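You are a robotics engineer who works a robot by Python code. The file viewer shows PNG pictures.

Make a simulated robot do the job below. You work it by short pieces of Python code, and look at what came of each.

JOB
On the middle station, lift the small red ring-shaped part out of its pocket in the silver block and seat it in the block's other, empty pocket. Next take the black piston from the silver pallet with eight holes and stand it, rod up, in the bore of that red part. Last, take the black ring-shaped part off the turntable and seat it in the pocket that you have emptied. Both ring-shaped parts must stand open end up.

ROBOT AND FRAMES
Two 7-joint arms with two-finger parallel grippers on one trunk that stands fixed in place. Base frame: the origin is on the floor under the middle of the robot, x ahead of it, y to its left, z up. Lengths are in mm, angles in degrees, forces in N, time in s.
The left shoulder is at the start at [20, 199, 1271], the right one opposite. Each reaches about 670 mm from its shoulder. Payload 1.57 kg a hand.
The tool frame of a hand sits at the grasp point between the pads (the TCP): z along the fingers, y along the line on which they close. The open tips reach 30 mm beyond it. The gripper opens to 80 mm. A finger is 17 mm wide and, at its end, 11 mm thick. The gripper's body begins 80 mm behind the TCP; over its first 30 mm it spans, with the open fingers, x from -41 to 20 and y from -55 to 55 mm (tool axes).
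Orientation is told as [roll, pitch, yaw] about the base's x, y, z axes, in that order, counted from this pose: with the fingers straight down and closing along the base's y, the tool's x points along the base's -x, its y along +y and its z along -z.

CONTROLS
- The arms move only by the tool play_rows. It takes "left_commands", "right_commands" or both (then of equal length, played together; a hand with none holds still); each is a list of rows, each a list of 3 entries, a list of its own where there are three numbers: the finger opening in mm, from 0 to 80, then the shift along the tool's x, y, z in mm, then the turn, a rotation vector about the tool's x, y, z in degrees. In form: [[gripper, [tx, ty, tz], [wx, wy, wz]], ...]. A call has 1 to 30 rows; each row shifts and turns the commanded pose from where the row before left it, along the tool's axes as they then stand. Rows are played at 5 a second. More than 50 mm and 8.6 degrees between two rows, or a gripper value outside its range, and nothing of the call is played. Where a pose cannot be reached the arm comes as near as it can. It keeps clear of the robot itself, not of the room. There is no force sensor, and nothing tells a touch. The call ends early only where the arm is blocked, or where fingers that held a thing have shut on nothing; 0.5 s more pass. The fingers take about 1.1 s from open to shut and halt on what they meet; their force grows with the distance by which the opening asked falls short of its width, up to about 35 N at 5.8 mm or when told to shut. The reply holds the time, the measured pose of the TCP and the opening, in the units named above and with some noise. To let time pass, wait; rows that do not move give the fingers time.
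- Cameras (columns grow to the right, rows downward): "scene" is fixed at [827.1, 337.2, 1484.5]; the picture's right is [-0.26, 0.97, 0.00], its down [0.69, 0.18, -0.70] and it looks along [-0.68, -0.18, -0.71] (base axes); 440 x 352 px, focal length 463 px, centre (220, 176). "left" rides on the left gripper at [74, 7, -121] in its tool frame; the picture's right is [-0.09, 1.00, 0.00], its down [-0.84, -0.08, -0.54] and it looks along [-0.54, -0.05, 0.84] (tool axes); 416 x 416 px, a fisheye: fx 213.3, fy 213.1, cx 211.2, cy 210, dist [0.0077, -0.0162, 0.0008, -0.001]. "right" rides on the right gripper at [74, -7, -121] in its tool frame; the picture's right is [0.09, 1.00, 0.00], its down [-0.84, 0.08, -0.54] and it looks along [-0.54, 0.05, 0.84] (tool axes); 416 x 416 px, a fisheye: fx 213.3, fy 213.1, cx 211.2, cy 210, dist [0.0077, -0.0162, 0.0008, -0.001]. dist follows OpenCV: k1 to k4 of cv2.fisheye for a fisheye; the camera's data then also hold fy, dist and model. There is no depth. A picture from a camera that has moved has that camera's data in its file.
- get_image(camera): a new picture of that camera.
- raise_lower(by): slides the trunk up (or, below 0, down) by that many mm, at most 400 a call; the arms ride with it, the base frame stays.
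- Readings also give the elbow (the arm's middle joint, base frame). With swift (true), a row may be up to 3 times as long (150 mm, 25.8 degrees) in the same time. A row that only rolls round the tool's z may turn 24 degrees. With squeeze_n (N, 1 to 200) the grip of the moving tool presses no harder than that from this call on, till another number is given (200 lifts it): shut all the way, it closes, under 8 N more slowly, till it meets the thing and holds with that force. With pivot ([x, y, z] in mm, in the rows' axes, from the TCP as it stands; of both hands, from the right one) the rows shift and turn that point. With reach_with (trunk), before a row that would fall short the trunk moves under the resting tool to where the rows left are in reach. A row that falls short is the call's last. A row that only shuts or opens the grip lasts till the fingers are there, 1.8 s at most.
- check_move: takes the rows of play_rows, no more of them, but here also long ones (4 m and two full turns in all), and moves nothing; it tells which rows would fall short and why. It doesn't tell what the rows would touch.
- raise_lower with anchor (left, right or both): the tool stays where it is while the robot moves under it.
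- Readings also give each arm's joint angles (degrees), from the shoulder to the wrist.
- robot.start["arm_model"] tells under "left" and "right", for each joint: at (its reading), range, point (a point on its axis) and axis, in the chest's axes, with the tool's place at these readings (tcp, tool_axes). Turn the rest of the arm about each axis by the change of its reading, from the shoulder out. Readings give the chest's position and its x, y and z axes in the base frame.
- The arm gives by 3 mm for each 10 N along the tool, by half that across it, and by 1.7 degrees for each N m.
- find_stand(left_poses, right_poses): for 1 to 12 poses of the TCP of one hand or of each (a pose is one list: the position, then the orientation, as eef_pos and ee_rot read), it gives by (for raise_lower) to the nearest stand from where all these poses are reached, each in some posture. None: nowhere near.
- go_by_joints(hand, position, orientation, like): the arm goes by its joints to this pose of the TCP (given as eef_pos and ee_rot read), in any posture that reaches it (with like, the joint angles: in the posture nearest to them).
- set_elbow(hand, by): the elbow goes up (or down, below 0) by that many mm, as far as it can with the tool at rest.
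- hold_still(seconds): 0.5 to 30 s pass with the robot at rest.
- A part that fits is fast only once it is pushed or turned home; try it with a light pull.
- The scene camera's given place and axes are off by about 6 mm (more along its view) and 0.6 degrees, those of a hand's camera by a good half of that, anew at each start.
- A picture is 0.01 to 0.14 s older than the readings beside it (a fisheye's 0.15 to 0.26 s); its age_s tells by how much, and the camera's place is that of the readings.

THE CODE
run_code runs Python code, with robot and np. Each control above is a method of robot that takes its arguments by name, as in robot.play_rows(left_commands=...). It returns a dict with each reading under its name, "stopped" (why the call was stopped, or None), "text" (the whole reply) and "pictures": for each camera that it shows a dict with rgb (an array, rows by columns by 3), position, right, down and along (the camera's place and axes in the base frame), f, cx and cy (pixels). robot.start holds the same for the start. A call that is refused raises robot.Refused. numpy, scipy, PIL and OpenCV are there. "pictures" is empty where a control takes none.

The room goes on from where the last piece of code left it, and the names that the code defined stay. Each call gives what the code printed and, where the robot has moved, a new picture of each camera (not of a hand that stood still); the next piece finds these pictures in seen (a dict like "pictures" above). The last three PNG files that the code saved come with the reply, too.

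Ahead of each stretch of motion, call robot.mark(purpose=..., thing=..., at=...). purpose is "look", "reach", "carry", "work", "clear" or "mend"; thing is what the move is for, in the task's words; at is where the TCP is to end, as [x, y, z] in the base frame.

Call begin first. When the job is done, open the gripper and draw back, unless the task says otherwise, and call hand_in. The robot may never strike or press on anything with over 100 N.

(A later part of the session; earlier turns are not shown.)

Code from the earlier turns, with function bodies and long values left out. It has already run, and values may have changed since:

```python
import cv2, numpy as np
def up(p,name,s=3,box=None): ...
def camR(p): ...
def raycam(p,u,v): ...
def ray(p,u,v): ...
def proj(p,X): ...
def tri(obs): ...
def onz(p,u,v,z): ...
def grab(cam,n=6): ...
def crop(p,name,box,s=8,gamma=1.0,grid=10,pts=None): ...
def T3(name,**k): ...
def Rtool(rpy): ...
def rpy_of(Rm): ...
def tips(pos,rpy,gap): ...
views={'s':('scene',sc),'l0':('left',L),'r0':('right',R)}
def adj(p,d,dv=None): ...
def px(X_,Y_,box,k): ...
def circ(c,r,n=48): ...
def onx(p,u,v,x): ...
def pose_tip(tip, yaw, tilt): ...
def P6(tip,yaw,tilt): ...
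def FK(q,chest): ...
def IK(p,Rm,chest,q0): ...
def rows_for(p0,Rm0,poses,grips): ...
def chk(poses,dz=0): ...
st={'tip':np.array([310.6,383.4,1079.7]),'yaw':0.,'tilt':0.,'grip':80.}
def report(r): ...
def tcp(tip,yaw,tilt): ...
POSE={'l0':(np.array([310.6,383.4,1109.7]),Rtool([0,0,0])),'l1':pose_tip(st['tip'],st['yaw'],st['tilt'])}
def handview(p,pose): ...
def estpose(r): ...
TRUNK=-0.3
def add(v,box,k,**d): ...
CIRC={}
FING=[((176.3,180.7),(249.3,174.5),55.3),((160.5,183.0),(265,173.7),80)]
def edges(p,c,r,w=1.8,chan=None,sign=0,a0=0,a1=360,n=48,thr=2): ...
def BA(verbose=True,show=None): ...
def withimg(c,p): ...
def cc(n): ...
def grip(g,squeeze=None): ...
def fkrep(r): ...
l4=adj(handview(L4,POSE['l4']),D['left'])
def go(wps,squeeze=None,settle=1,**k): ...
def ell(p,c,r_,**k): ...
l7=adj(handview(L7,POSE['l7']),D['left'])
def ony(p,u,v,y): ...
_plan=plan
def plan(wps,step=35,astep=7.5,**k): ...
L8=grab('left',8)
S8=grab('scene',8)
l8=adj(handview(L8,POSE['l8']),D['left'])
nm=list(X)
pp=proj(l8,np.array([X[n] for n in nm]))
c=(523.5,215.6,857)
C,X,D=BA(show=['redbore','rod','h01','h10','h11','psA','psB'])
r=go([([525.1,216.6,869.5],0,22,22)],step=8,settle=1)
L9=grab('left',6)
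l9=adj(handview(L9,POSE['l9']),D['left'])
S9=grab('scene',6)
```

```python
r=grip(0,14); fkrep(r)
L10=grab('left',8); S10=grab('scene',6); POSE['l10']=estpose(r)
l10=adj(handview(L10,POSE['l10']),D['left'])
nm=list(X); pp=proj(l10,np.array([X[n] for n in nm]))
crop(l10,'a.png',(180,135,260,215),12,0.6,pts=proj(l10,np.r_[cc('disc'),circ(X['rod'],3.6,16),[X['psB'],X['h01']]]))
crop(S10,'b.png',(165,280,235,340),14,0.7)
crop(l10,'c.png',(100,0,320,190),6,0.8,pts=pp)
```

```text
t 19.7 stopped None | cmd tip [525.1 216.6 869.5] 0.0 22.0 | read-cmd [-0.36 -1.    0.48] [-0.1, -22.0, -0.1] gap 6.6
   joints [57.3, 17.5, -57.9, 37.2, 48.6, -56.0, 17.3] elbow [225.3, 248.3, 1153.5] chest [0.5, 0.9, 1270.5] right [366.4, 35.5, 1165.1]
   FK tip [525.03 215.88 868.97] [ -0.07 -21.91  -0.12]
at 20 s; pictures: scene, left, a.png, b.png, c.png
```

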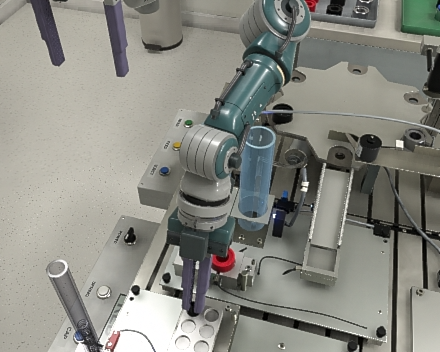

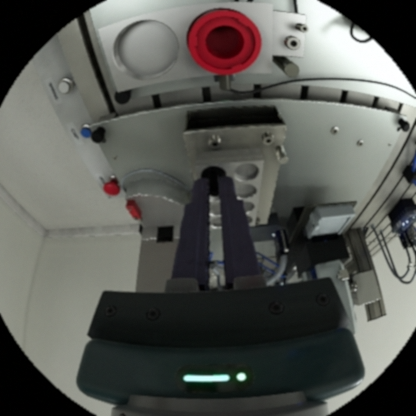

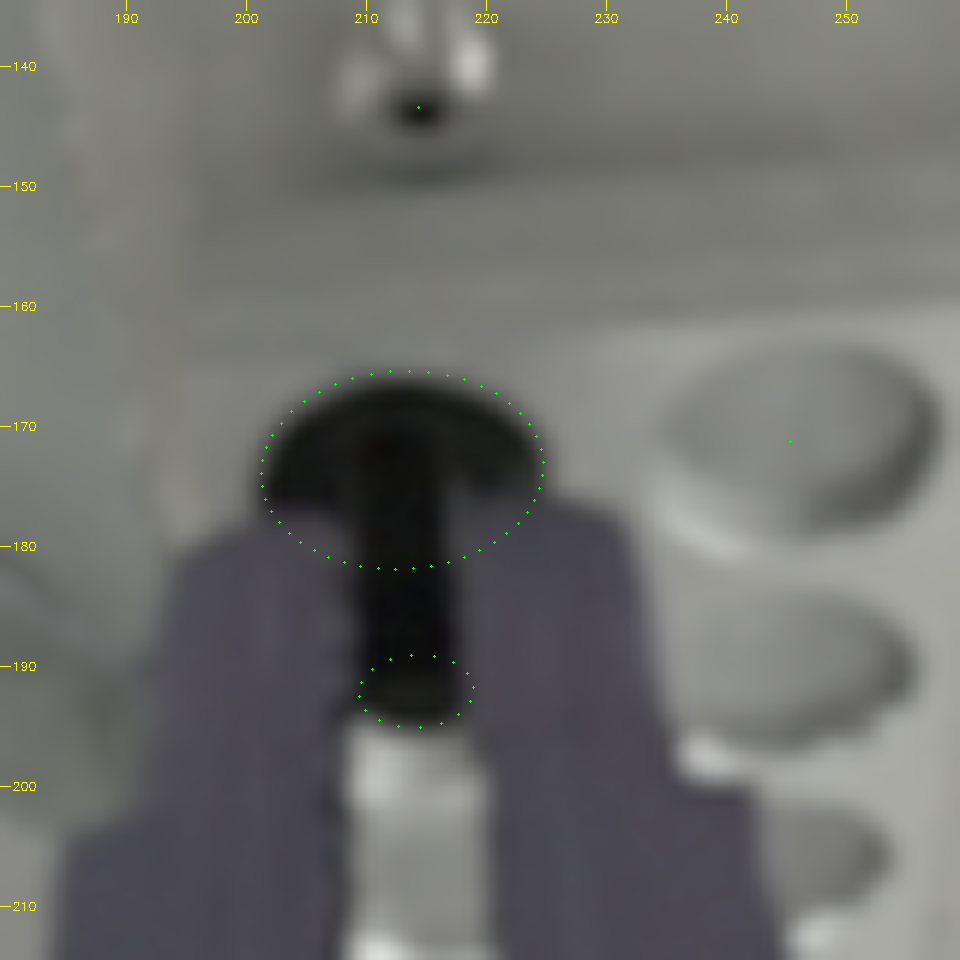

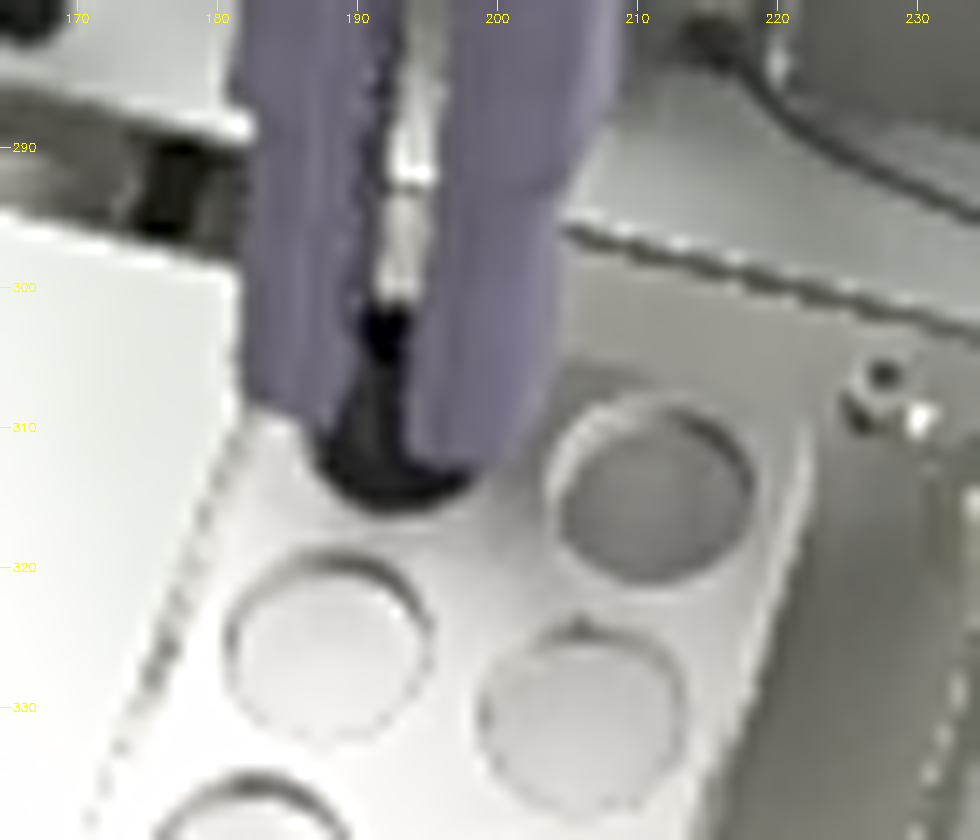

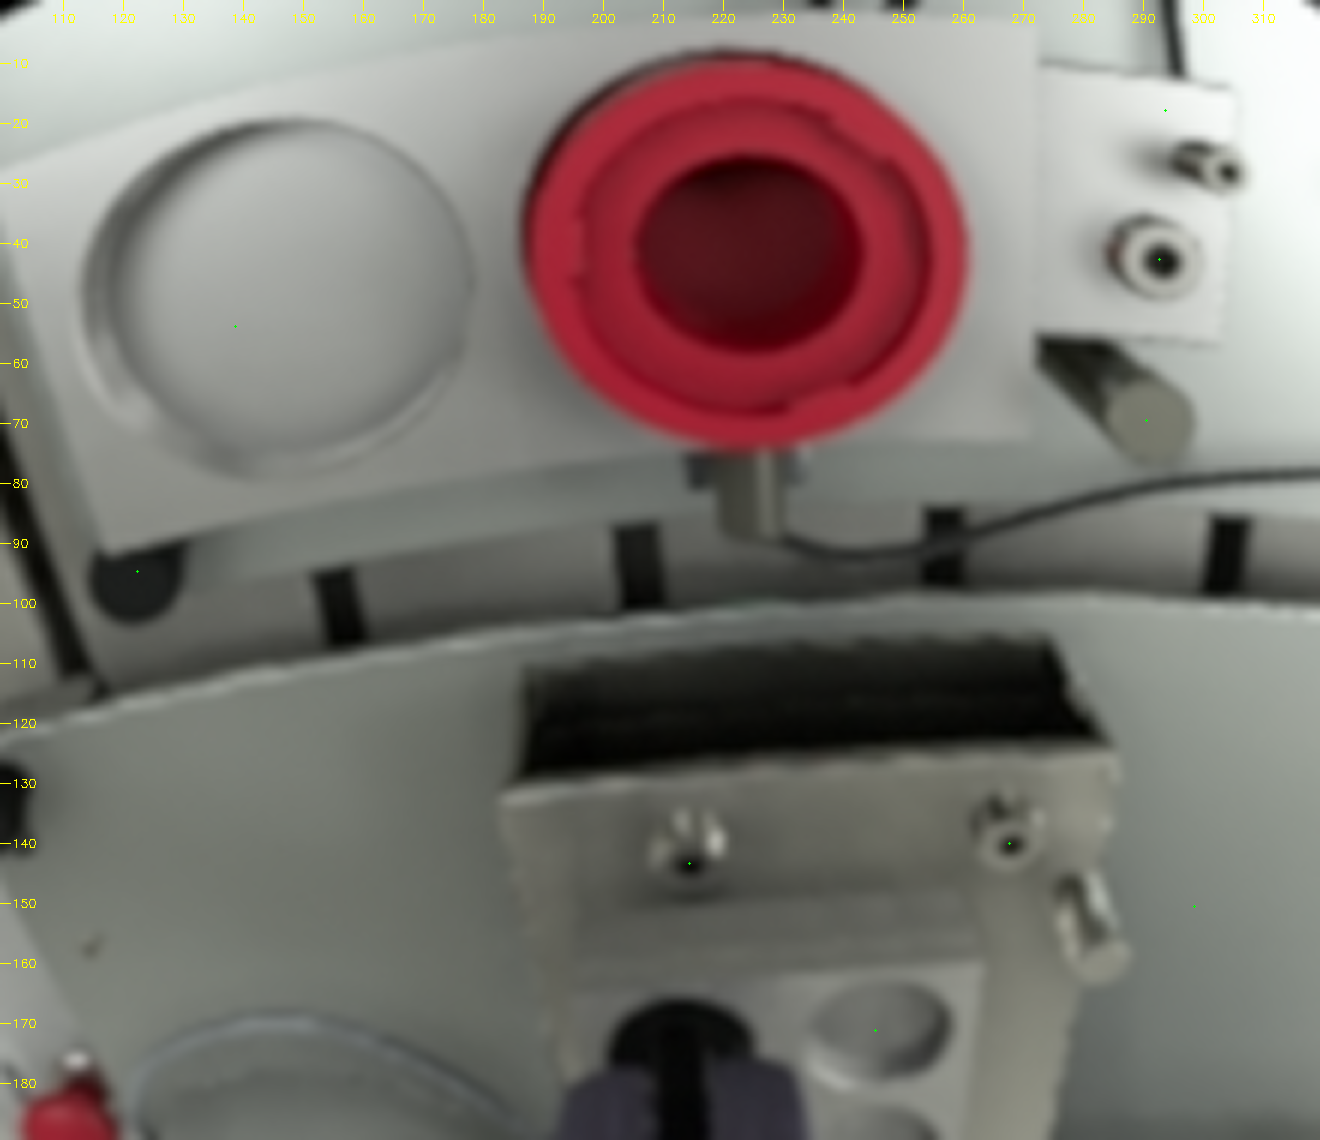

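```python
views['l10']=('left',handview(L10,POSE['l10']))
add('l10',(100,0),6,cbig=(1162,261),hex=(1150,420),knob3=(136,574,.6),psA=(1009,845),psB=(690,865),h01=(881,1029))
CIRC['bore2']['obs']['l10']=edges(l10,CIRC['bore2']['init'][:3],10.3,w=2.5,chan=(1,0,0),sign=1)
CIRC['pocket1']['obs']['l10']=edges(l10,CIRC['pocket1']['init'][:3],21.3,w=2.,sign=1,a0=100,a1=265,n=30)
robot.mark(purpose='carry',thing='black piston',at=tcp([421.4,229.3,861],-75,22))
r=go([([525.1,216.6,884],0,22,0),([515,218,897],-10,22,0),([470,224,899],-48,22,0),([428,229,892],-73,22,0),([421.4,229.6,882],-75,22,0),([421.4,229.6,875.5],-75,22,0)],step=14,settle=2)
L11=grab('left',10); S11=grab('scene',10); POSE['l11']=estpose(r)
l11=adj(handview(L11,POSE['l11']),D['left'])
nm=list(X); pp=proj(l11,np.array([X[n] for n in nm]))
crop(l11,'a.png',(175,130,255,210),12,0.6,pts=np.r_[proj(l11,cc('bore2')),proj(l10,cc('disc'))])
crop(S11,'b.png',(190,225,260,285),14,0.7,pts=proj(C['s'],cc('bore2')))
crop(l11,'c.png',(110,80,350,250),5,0.8,pts=pp)
```

```text
17 rows
t 23.2 stopped None | cmd tip [421.4 229.6 875.5] -75.0 22.0 | read-cmd [-1.09 -1.36  0.68] [-0.2, -22.1, -75.1] gap 6.5
   joints [50.2, 38.6, -55.3, 55.0, 82.5, -70.3, -70.9] elbow [185.8, 332.0, 1157.8] chest [0.5, 0.9, 1270.9] right [366.3, 35.5, 1165.2]
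   FK tip [421.28 229.85 875.53] [ -0.09 -22.11 -75.  ]
at 23 s; pictures: scene, left, a.png, b.png, c.png
```

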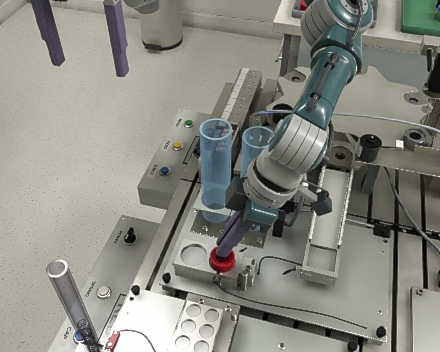

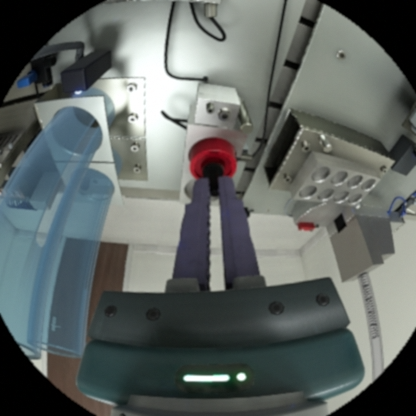

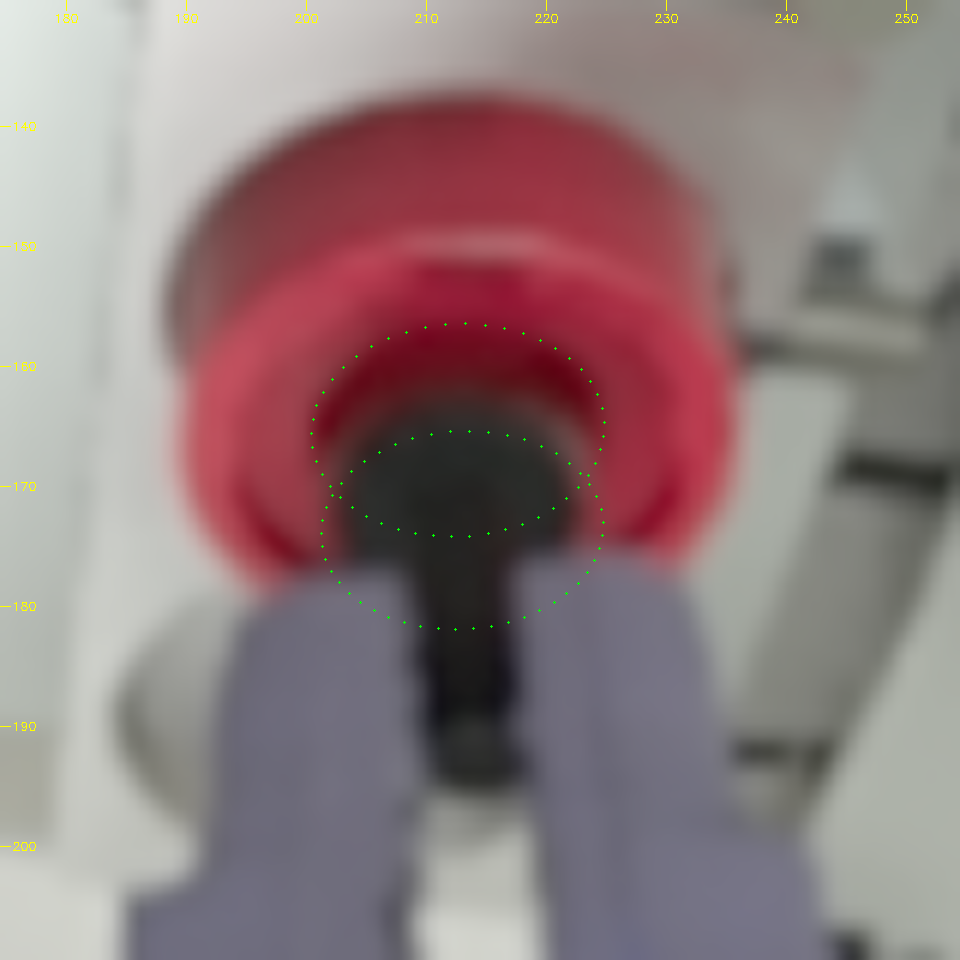

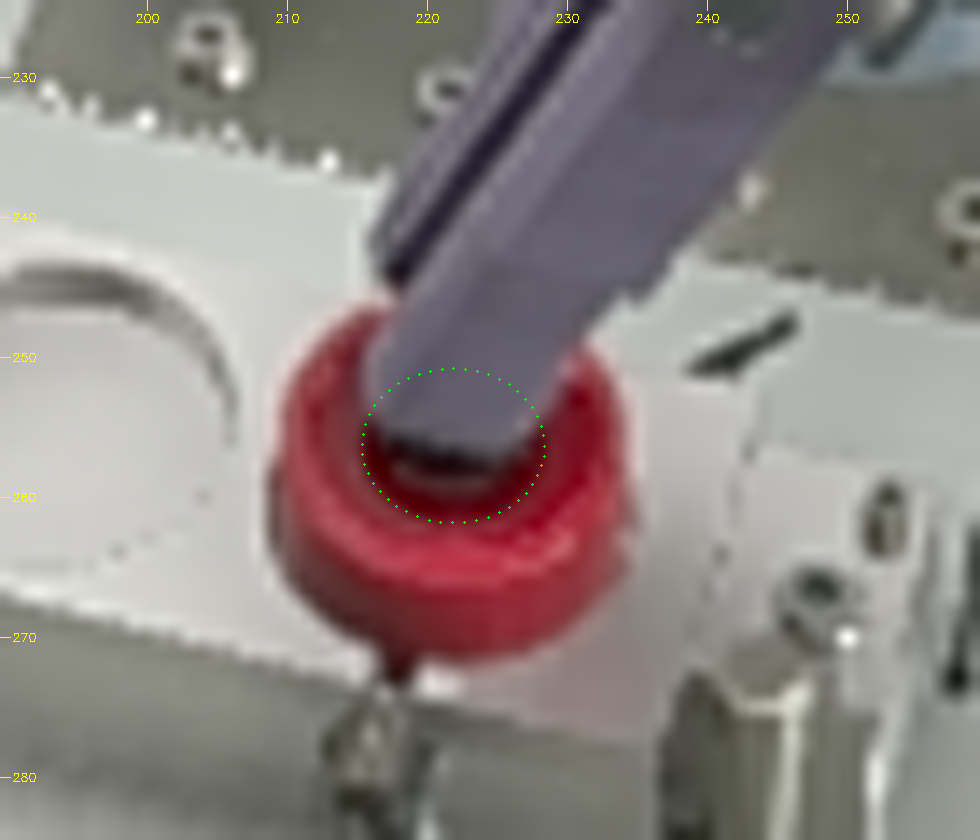

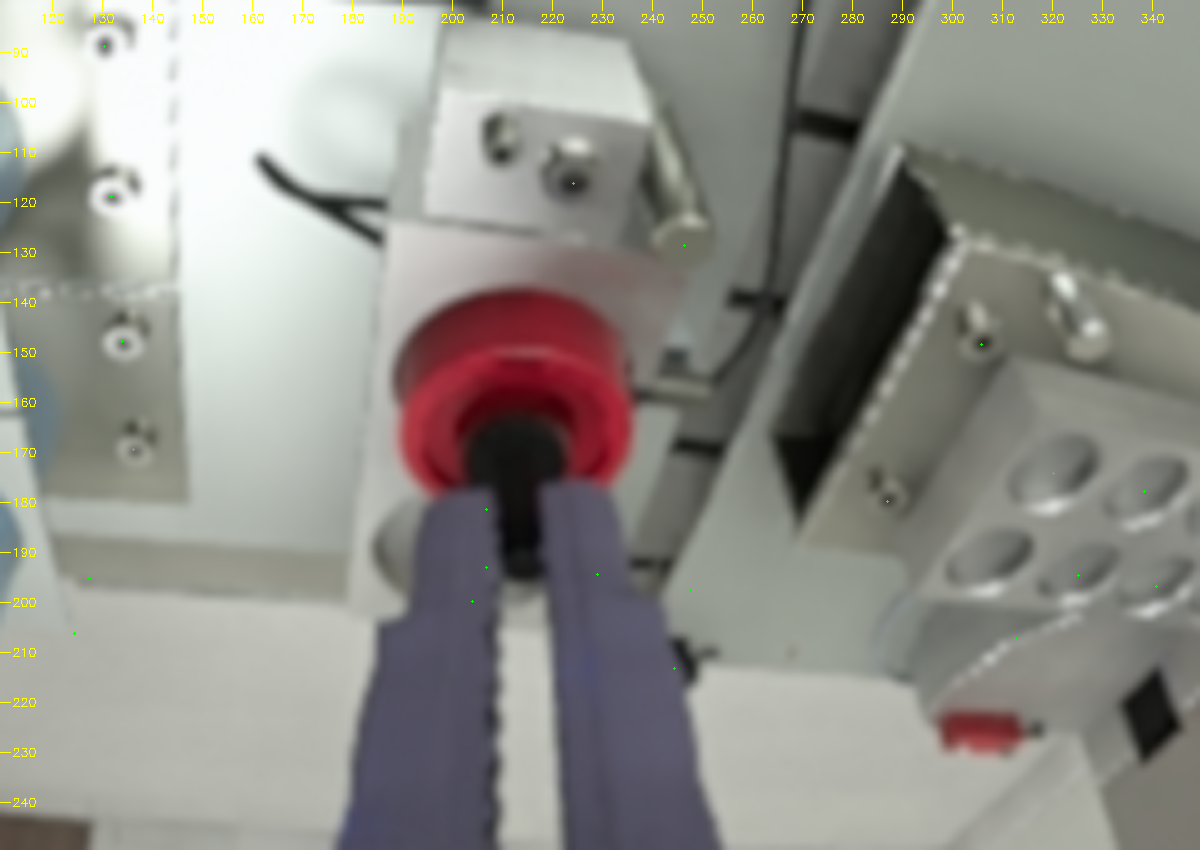

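```python
views['l11']=('left',handview(L11,POSE['l11']))
add('l11',(110,80),5,ms4=(105,45),ms3=(112,196),ms2=(123,342),ms1=(135,451),cbig=(573,183),hex=(684,243),psA=(983,343),psB=(889,498),h01=(1054,473),h11=(1146,491),h10=(1079,574),h20=(1157,585))
CIRC['bore2']['obs']['l11']=edges(l11,CIRC['bore2']['init'][:3],10.3,w=2.,chan=(1,0,0),sign=1,a0=25,a1=195,n=30)
C,X,D=BA(show=['rod','h01','cbig'])
def carry(Pw,va,vb): return C[vb]['position']+((np.asarray(Pw)-C[va]['position'])@camR(C[va]))@camR(C[vb]).T
dc=carry(CIRC['disc']['init'][:3],'l10','l11'); rt=carry(X['rod'],'l10','l11'); print('disc now',dc,'rod top',rt)
pts=np.r_[circ(dc,8.5),circ(dc-[0,0,4],8.5),circ(rt,3.6,16),cc('bore2')]
crop(C['l11'],'a.png',(185,145,245,205),16,0.5,pts=proj(C['l11'],pts))
crop(S11,'b.png',(200,235,245,275),20,0.5,pts=proj(C['s'],pts))
```

```text
scene [-0.09  3.26  8.77 -0.85 -0.16 -0.62] +- [1.69 2.05 1.31 0.16 0.14 0.1 ]
left [-2.17 -1.22 -0.39 -0.08  0.05  0.13] +- [0.34 0.56 0.56 0.1  0.11 0.12]
right [ 0.83 -0.01 -1.05 -0.09  0.22 -0.17] +- [1.5  1.42 1.19 0.16 0.17 0.18]
l0 [-0.06  0.02  0.27 -0.    0.02  0.  ]
r0 [-0.01  0.01  0.02  0.01 -0.01  0.02]
l1 [ 0.11  0.   -0.51 -0.03  0.03  0.01]
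l2 [-0.16  0.27  0.23  0.04 -0.01  0.02]
l4 [-0.07 -0.    0.01  0.03 -0.03 -0.08]
l7 [ 0.03 -0.04 -0.11  0.01 -0.02  0.04]
l8 [ 0.16 -0.06  0.17 -0.03 -0.03  0.05]
l10 [-0.11 -0.11 -0.07  0.02 -0.   -0.04]
l11 [ 0.06 -0.1   0.02 -0.02  0.02 -0.04]
finger [ 8.22210338  0.98903406 29.67056528]
cbig [422.2 274.7 843.8] [0.3 0.3 0.9] {'l2': [0.1, 0.0], 's': [0.2, -0.1], 'l1': [-0.0, -0.2], 'l7': [-0.0, 0.2], 'l8': [-0.0, 0.0], 'l10': [-0.0, -0.0], 'l11': [0.0, -0.1]}
rod [522.9 216.4 877. ] [0.5 0.4 0.8] {'l2': [-0.3, 0.1], 's': [0.2, 0.3], 'l1': [-0.0, 0.0], 'l7': [0.1, 0.2], 'l4': [-0.1, 0.0], 'l8': [0.2, 0.1]}
h01 [523.  243.1 857.2] [0.5 0.3 0.9] {'l2': [-0.1, -0.2], 's': [-0.1, -0.3], 'l1': [0.2, -0.1], 'l7': [-0.1, -0.0], 'l4': [0.2, -0.2], 'l8': [0.0, -0.1], 'l10': [-0.5, 0.4], 'l11': [-0.0, -0.2]}
known s [ 0.1 -0.1]
known s [ 0.  -0.6]
circle bore [420.68 182.53 853.3   10.3 ] {'s': (48, -0.03, 0.09), 'l1': (48, -0.1, 0.11), 'l2': (48, 0.08, 0.14)}
circle pocket2 [420.61 230.38 839.32  21.76] {'l2': (53, -0.17, 0.24), 'l1': (20, 0.2, 0.25), 's': (33, -0.05, 0.3), 'l4': (50, 0.1, 0.32)}
circle redtop [420.69 182.76 855.52  19.88] {'l2': (40, 0.16, 0.41), 's': (40, -0.11, 0.18)}
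circle bore2 [420.9  231.07 853.4   10.43] {'l7': (48, -0.07, 0.16), 'l8': (48, -0.01, 0.12), 's': (30, -0.11, 0.12), 'l10': (48, 0.09, 0.13), 'l11': (30, -0.0, 0.17)}
circle pocket1 [420.74 182.82 839.41  21.55] {'l7': (36, 0.09, 0.37), 's': (36, 0.09, 0.2), 'l8': (30, -0.14, 0.19), 'l10': (30, -0.02, 0.2)}
circle disc [523.31 216.34 857.13   9.64] {'l8': (36, -0.03, 0.15), 'l7': (36, -0.08, 0.17), 'l4': (36, -0.0, 0.14), 's': (30, 0.19, 0.18)}
disc now [421.08636701 230.75339807 863.56938641] rod top [421.08411132 231.18814527 883.40306594]
at 23 s; pictures: a.png, b.png
```

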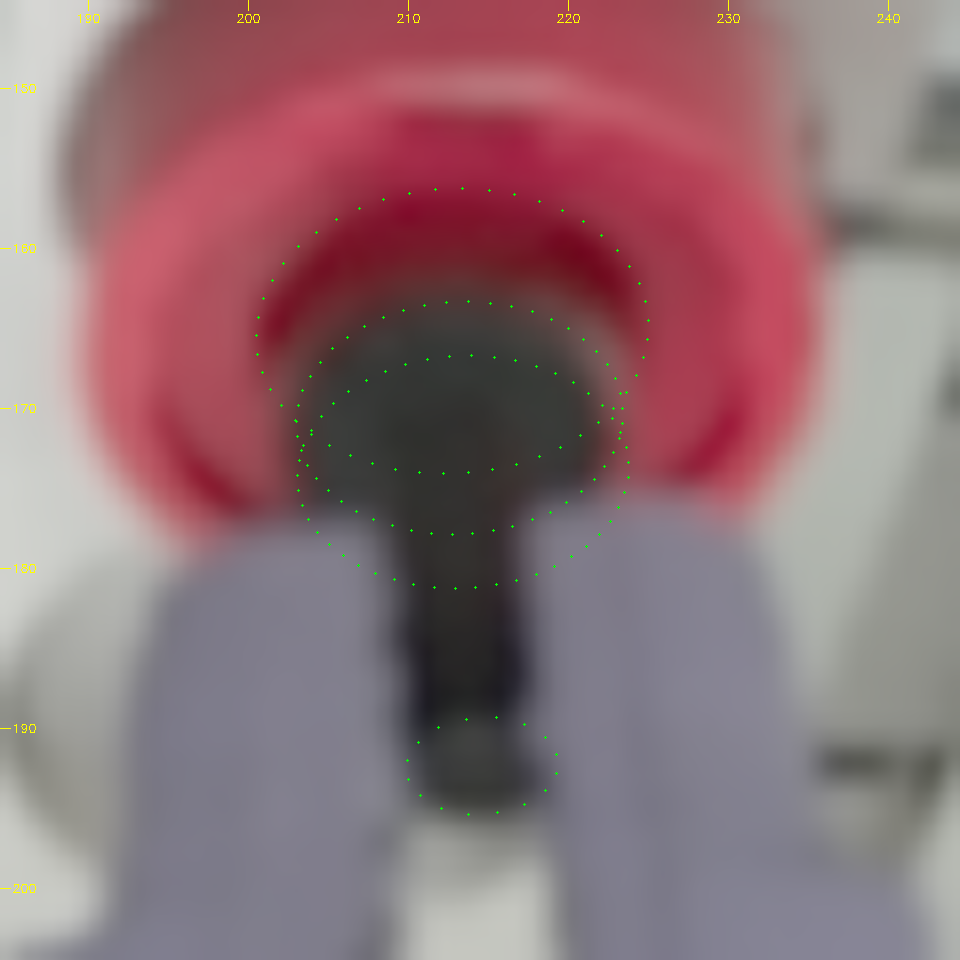

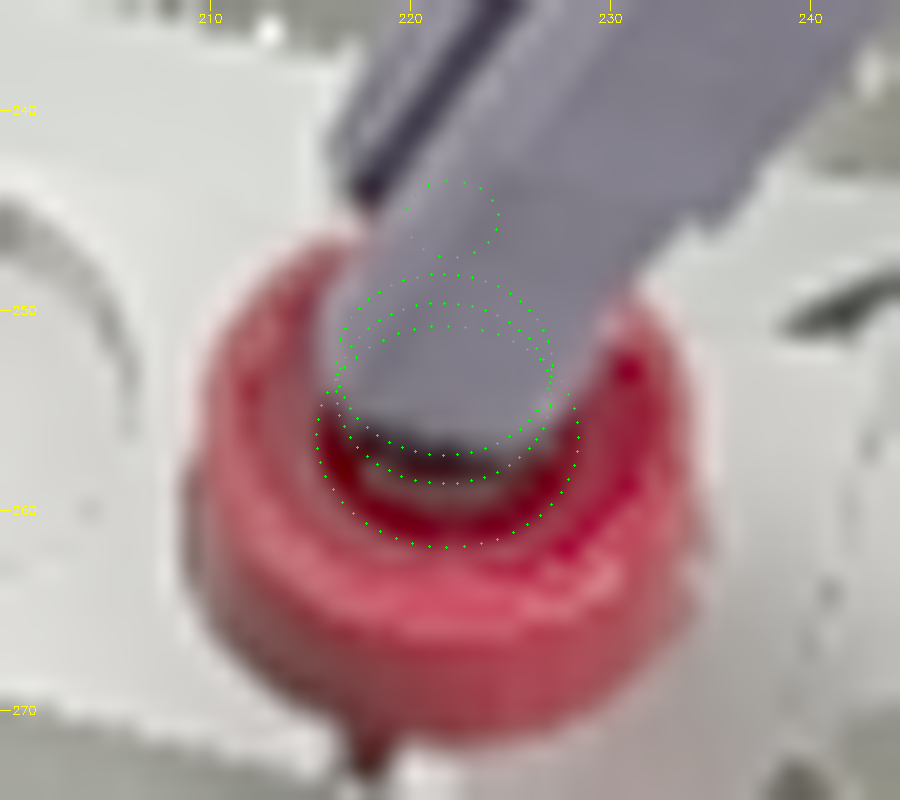

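```python
r=go([([421.35,229.7,860.3],-75,22,0)],step=4,settle=1)
L12=grab('left',8); S12=grab('scene',6); POSE['l12']=estpose(r)
l12=adj(handview(L12,POSE['l12']),D['left']); C['l12']=l12
dc=carry(CIRC['disc']['init'][:3],'l10','l12'); rt=carry(X['rod'],'l10','l12'); print('disc now',dc,'rod top',rt)
pts=np.r_[circ(dc,8.8),circ(rt,3.6,16),cc('bore2')]
crop(l12,'a.png',(175,135,255,215),12,0.6,pts=proj(l12,pts))
crop(S12,'b.png',(190,225,260,285),14,0.7,pts=proj(C['s'],cc('bore2')))
```

```text
7 rows
t 24.8 stopped None | cmd tip [421.35 229.7  860.3 ] -75.0 22.0 | read-cmd [ 0.06 -0.26  0.68] [-0.2, -22.0, -75.0] gap 6.5
   joints [49.6, 36.2, -55.2, 50.2, 82.4, -68.6, -74.1] elbow [183.6, 324.8, 1149.9] chest [0.5, 0.9, 1270.9] right [366.4, 35.5, 1165.2]
   FK tip [421.75 229.41 860.41] [-4.000e-02 -2.216e+01 -7.509e+01]
disc now [421.69902485 231.08301503 848.36271847] rod top [421.68494456 231.5091378  868.19658029]
at 25 s; pictures: scene, left, a.png, b.png
```

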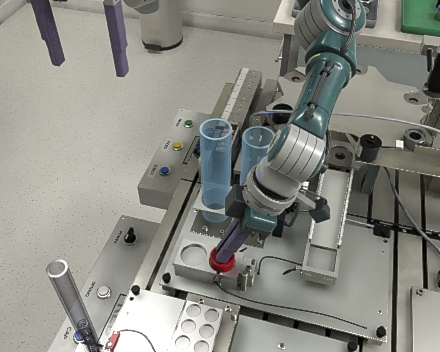

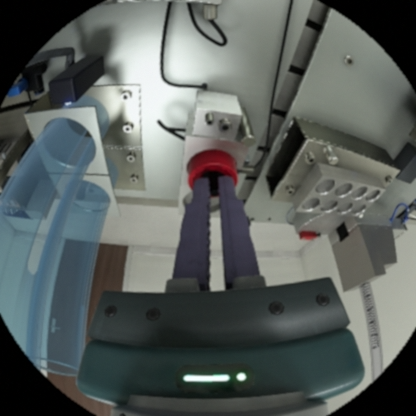

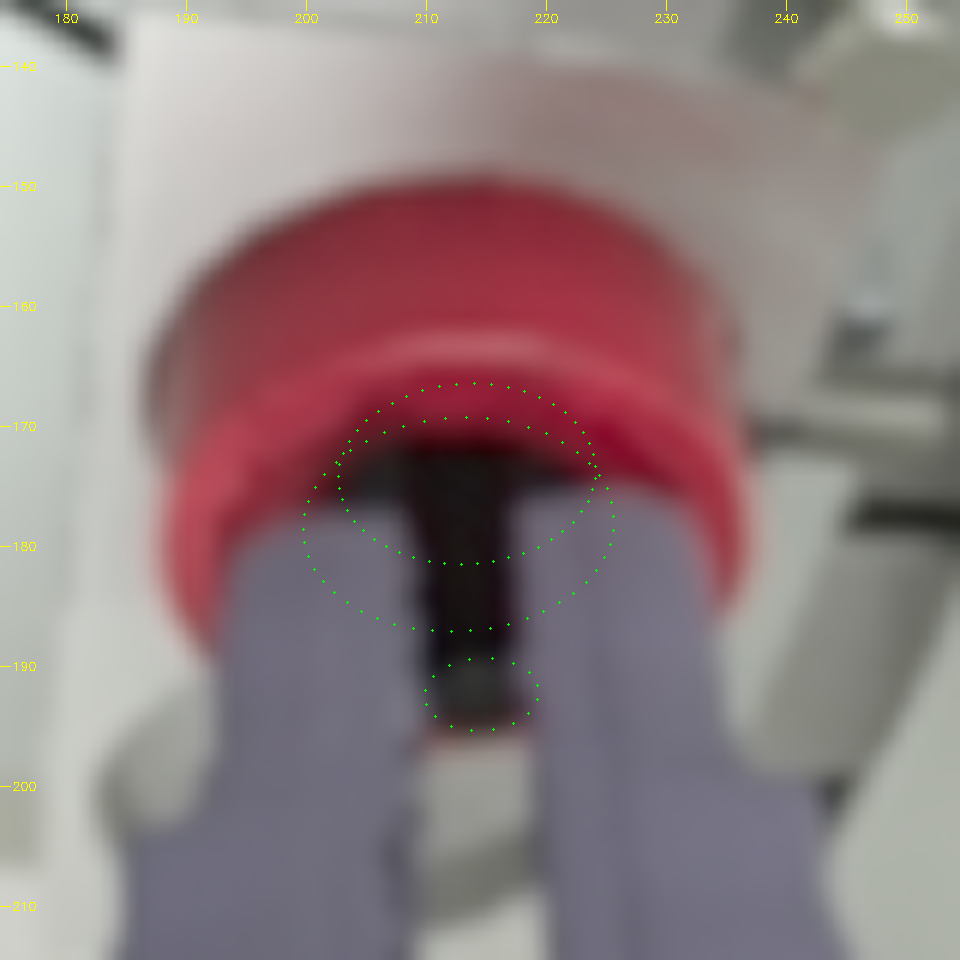

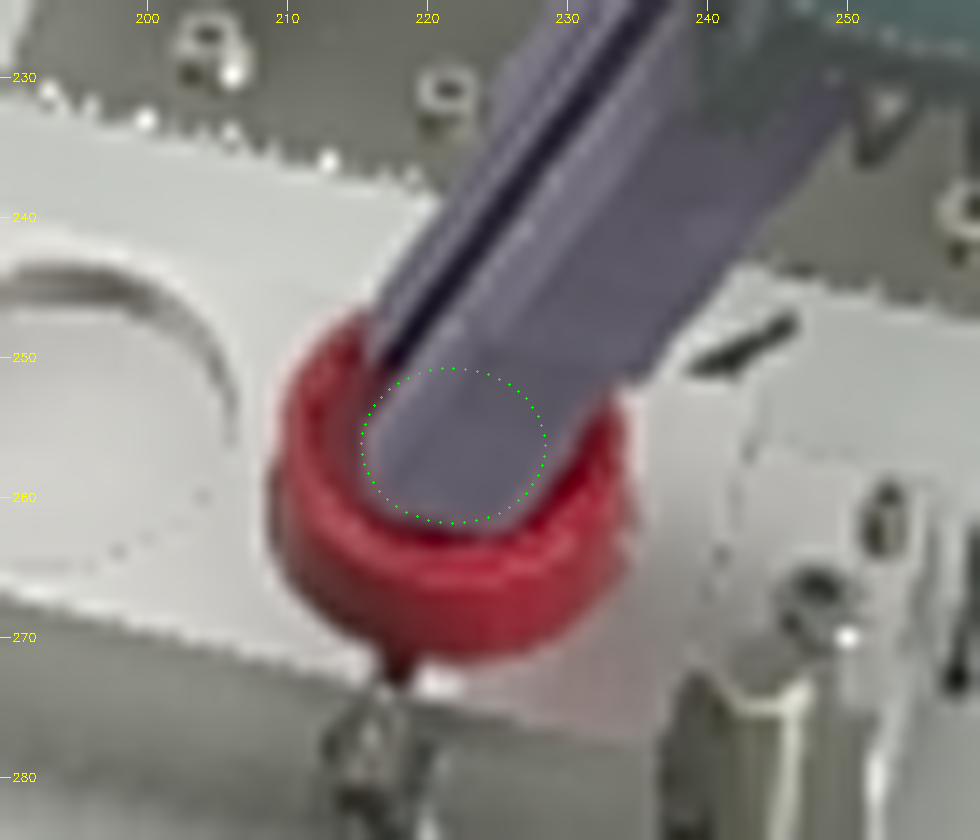

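```python
robot.mark(purpose='clear',thing='black piston',at=tcp([421.35,229.7,1060],-75,22))
r=grip(17); fkrep(r)
L13=grab('left',8); S13=grab('scene',6); POSE['l13']=estpose(r)
l13=adj(handview(L13,POSE['l13']),D['left'])
crop(l13,'a.png',(175,135,255,215),12,0.6,pts=proj(l13,np.r_[cc('bore2'),circ([421,231,857],3.6,16)]))
def chk2(wps,dz):
    poses=[pose_tip(np.array(w[0],float)-[0,0,dz],w[1],w[2]) for w in wps]
    return robot.check_move(left_commands=rows_for(*pose_tip(st['tip'],st['yaw'],st['tilt']),poses,[56]*len(poses)))['text']
for dz in (170,200,230,260):
    for yaw in (-75,-45,0,30):
        print(dz,yaw,chk2([([330,250,1055],-75+(yaw+75)*.3,12),([200,262,1050],-75+(yaw+75)*.8,3),([125,266,1030],yaw,0),([116,266,980],yaw,0),([116,266,910],yaw,0)],dz))
```

```text
t 25.6 stopped None | cmd tip [421.35 229.7  860.3 ] -75.0 22.0 | read-cmd [-0.04 -0.06  0.58] [-0.2, -22.0, -75.0] gap 16.1
   joints [49.6, 36.2, -55.2, 50.2, 82.4, -68.7, -74.1] elbow [183.6, 324.8, 1149.9] chest [0.5, 0.9, 1270.9] right [366.4, 35.5, 1165.1]
   FK tip [421.33 229.41 860.36] [ -0.14 -22.13 -75.09]
170 -75 every row is in reach
170 -45 every row is in reach
170 0 every row is in reach
170 30 every row is in reach
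200 -75 every row is in reach
200 -45 every row is in reach
200 0 every row is in reach
200 30 every row is in reach
230 -75 every row is in reach
230 -45 every row is in reach
230 0 every row is in reach
230 30 every row is in reach
260 -75 every row is in reach
260 -45 every row is in reach
260 0 every row is in reach
260 30 every row is in reach
at 26 s; pictures: scene, left, a.png
```

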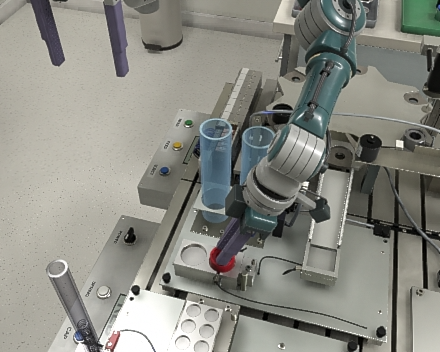

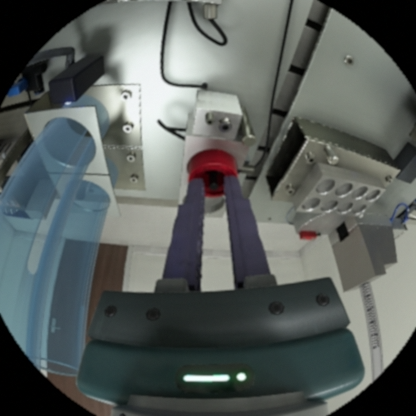

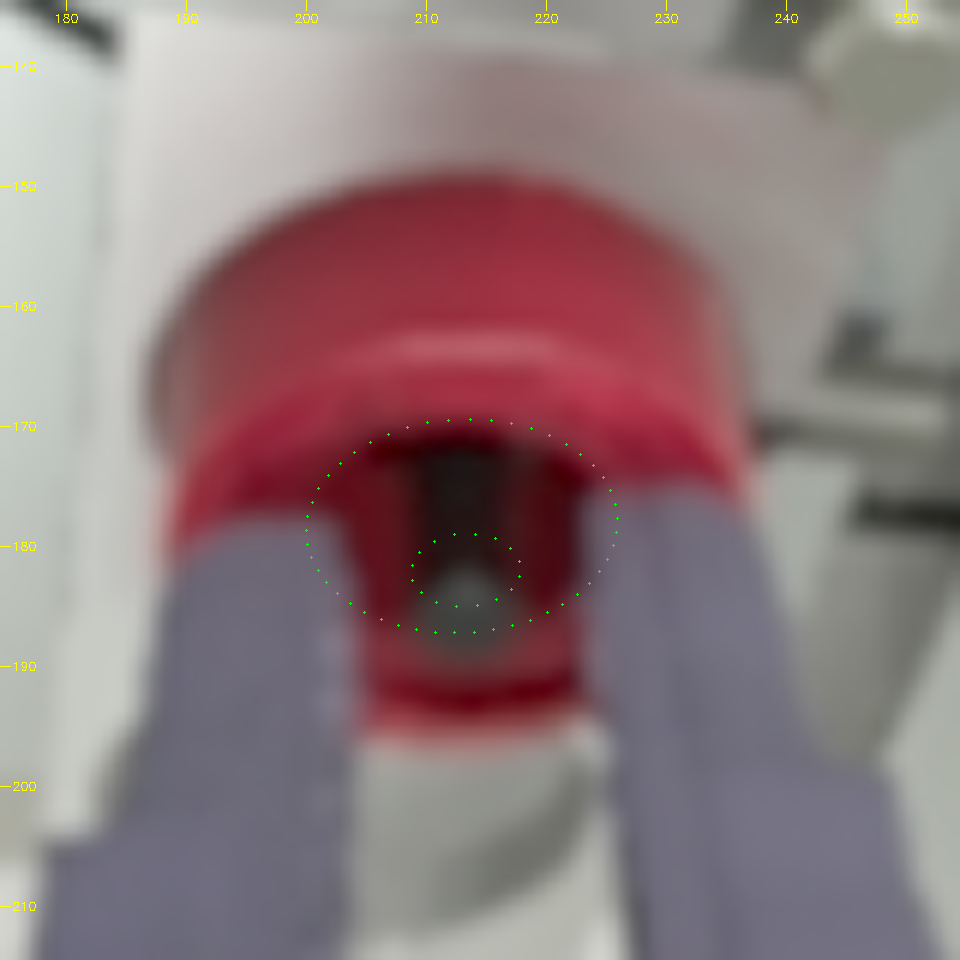

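```python
r=robot.raise_lower(by=200)
TRUNK+=200; st['tip']=st['tip']+[0,0,200]; report(r); fkrep(r); print(r['text'])
S14=grab('scene',6); L14=grab('left',6)
crop(S14,'a.png',(170,225,260,290),13,0.7,pts=proj(C['s'],np.r_[cc('bore2'),circ([421,231,861],3.6,16)]))
crop(S14,'b.png',(240,85,320,150),14,0.6)
crop(S8,'c.png',(240,85,320,150),14,0.6)
```

```text
t 28.7 stopped None | cmd tip [ 421.35  229.7  1060.3 ] -75.0 22.0 | read-cmd [-0.74 -0.06  1.08] [-0.2, -22.0, -75.0] gap 16.1
   joints [50.6, 36.9, -58.1, 50.5, 84.5, -67.6, -73.8] elbow [185.5, 324.0, 1351.2] chest [1.2, 0.2, 1469.7] right [367.5, 35.2, 1364.2]
   FK tip [ 421.16  229.63 1060.58] [ -0.09 -22.08 -75.12]
clock: 28.7
left_eef_pos: [417.7, 240.5, 1089.2]
left_ee_rot: [-0.2, -22.0, -75.0]
left_finger_gap: 16.1
left_joint angles: [50.6, 36.9, -58.1, 50.5, 84.5, -67.6, -73.8]
left_elbow: [185.5, 324.0, 1351.2]
right_eef_pos: [367.5, 35.2, 1364.2]
right_ee_rot: [0.0, 0.0, 0.0]
right_finger_gap: 80.1
right_joint angles: [90.9, -10.5, -59.6, 55.5, 72.5, -115.1, 62.3]
right_elbow: [251.0, -131.1, 1487.6]
trunk travel left (down, up): [-846.0, 394.0]
chest position: [1.2, 0.2, 1469.7]
chest axes: [[1.0, 0.0, 0.0], [0.0, 1.0, 0.0], [0.0, 0.0, 1.0]]
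at 29 s; pictures: scene, right, left, a.png, b.png, c.png
```

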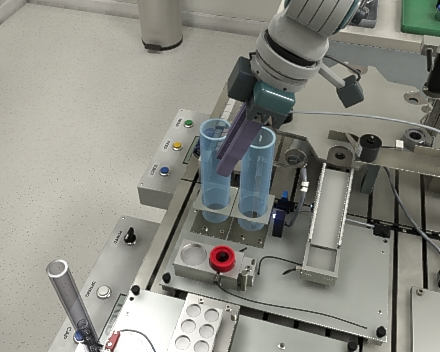

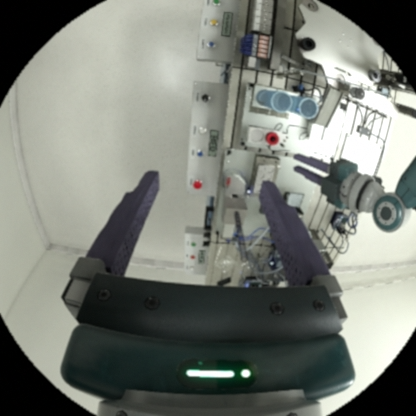

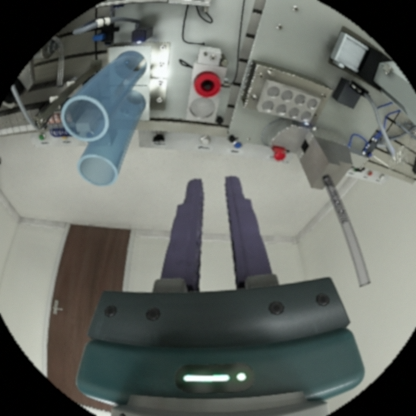

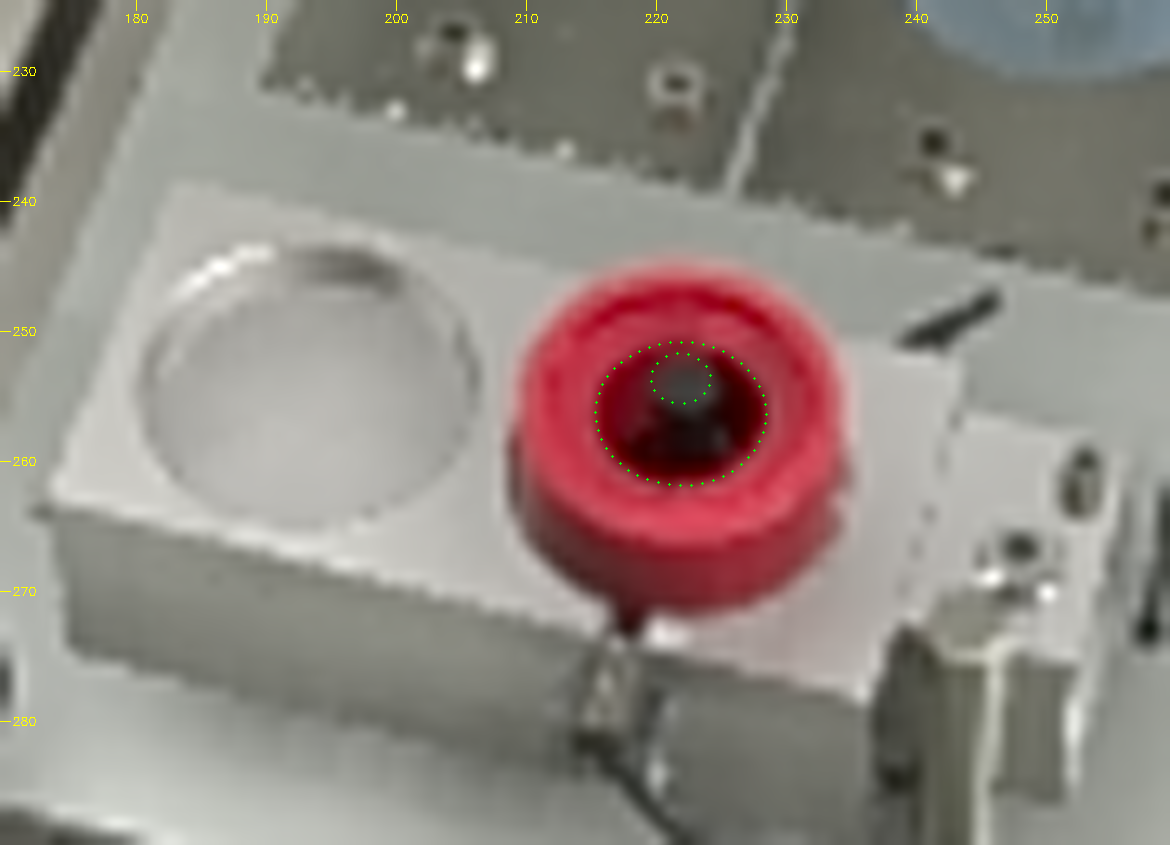

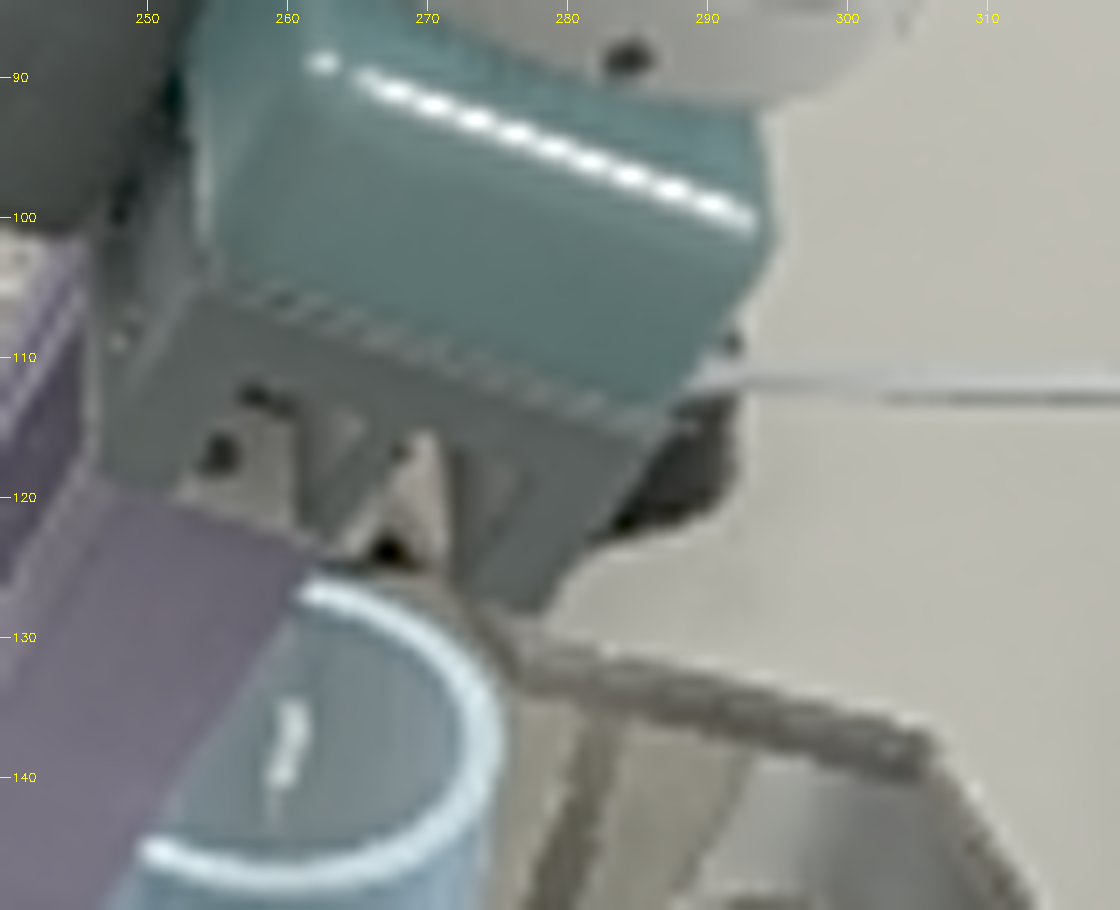

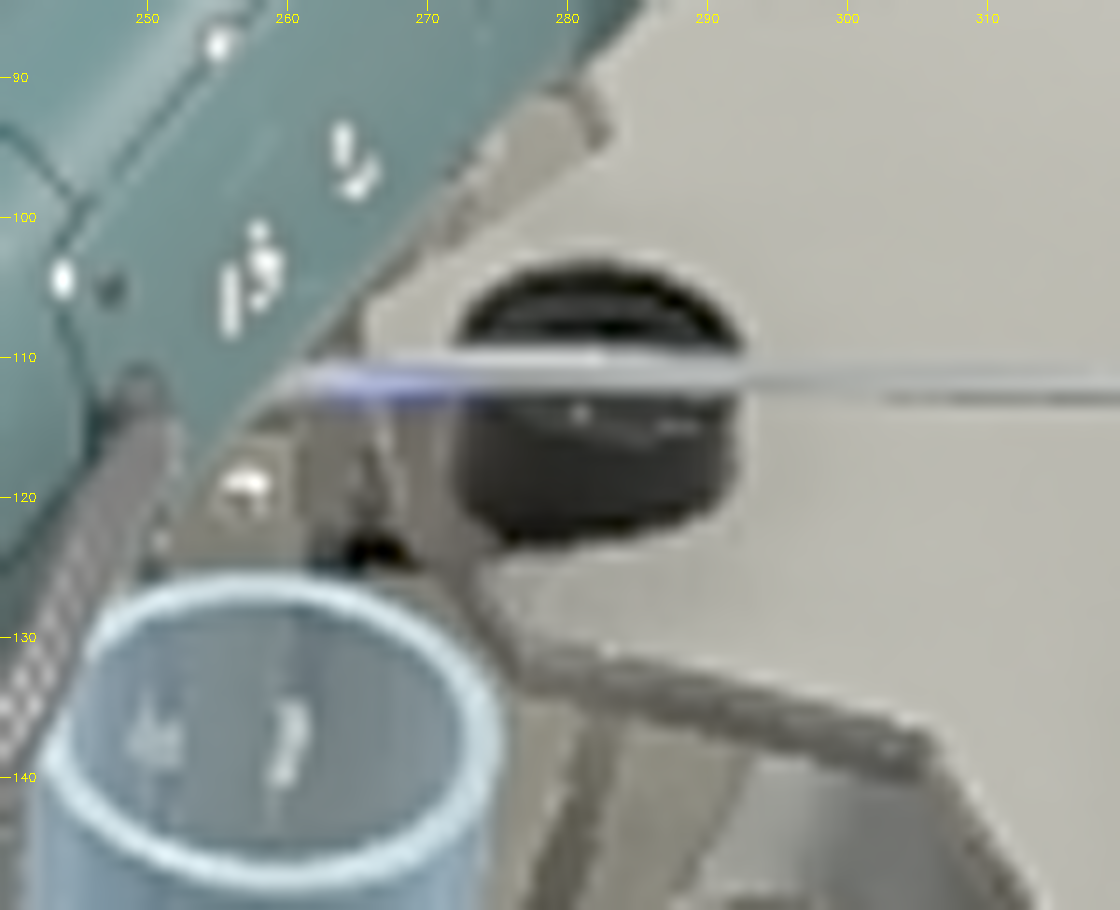

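```python
print(X['blackbore'])
robot.mark(purpose='reach',thing='black ring-shaped part',at=tcp([115.8,266.7,912],-75,0))
r=go([([320,245,1058],-75,14,30),([200,260,1048],-75,4,48),([128,266,1020],-75,0,56),([115.8,266.7,975],-75,0,56),([115.8,266.7,943],-75,0,56)],step=34,settle=2)
L15=grab('left',8); S15=grab('scene',6); POSE['l15']=estpose(r)
l15=adj(handview(L15,POSE['l15']),D['left'])
bb=X['blackbore']; pts=np.r_[circ(bb,10.3),circ(bb+[0,0,2.4],20)]
up(L15,'a.png',3)
crop(l15,'b.png',(150,110,280,240),8,0.6,pts=proj(l15,pts))
crop(S15,'c.png',(230,60,340,160),9,0.7,pts=proj(C['s'],pts))
```

```text
[116.02442426 266.15801305 922.39576879]
16 rows
t 32.1 stopped None | cmd tip [115.8 266.7 943. ] -75.0 0.0 | read-cmd [-0.5 -0.5  0.3] [0.1, -0.3, -75.0] gap 55.6
   joints [6.8, 64.0, -75.7, 109.4, 25.8, -49.6, -8.8] elbow [41.1, 402.7, 1344.6] chest [1.2, 0.2, 1469.7] right [367.0, 34.6, 1365.2]
   FK tip [115.73 265.75 944.56] [  0.18  -0.33 -74.91]
at 32 s; pictures: scene, left, a.png, b.png, c.png
```

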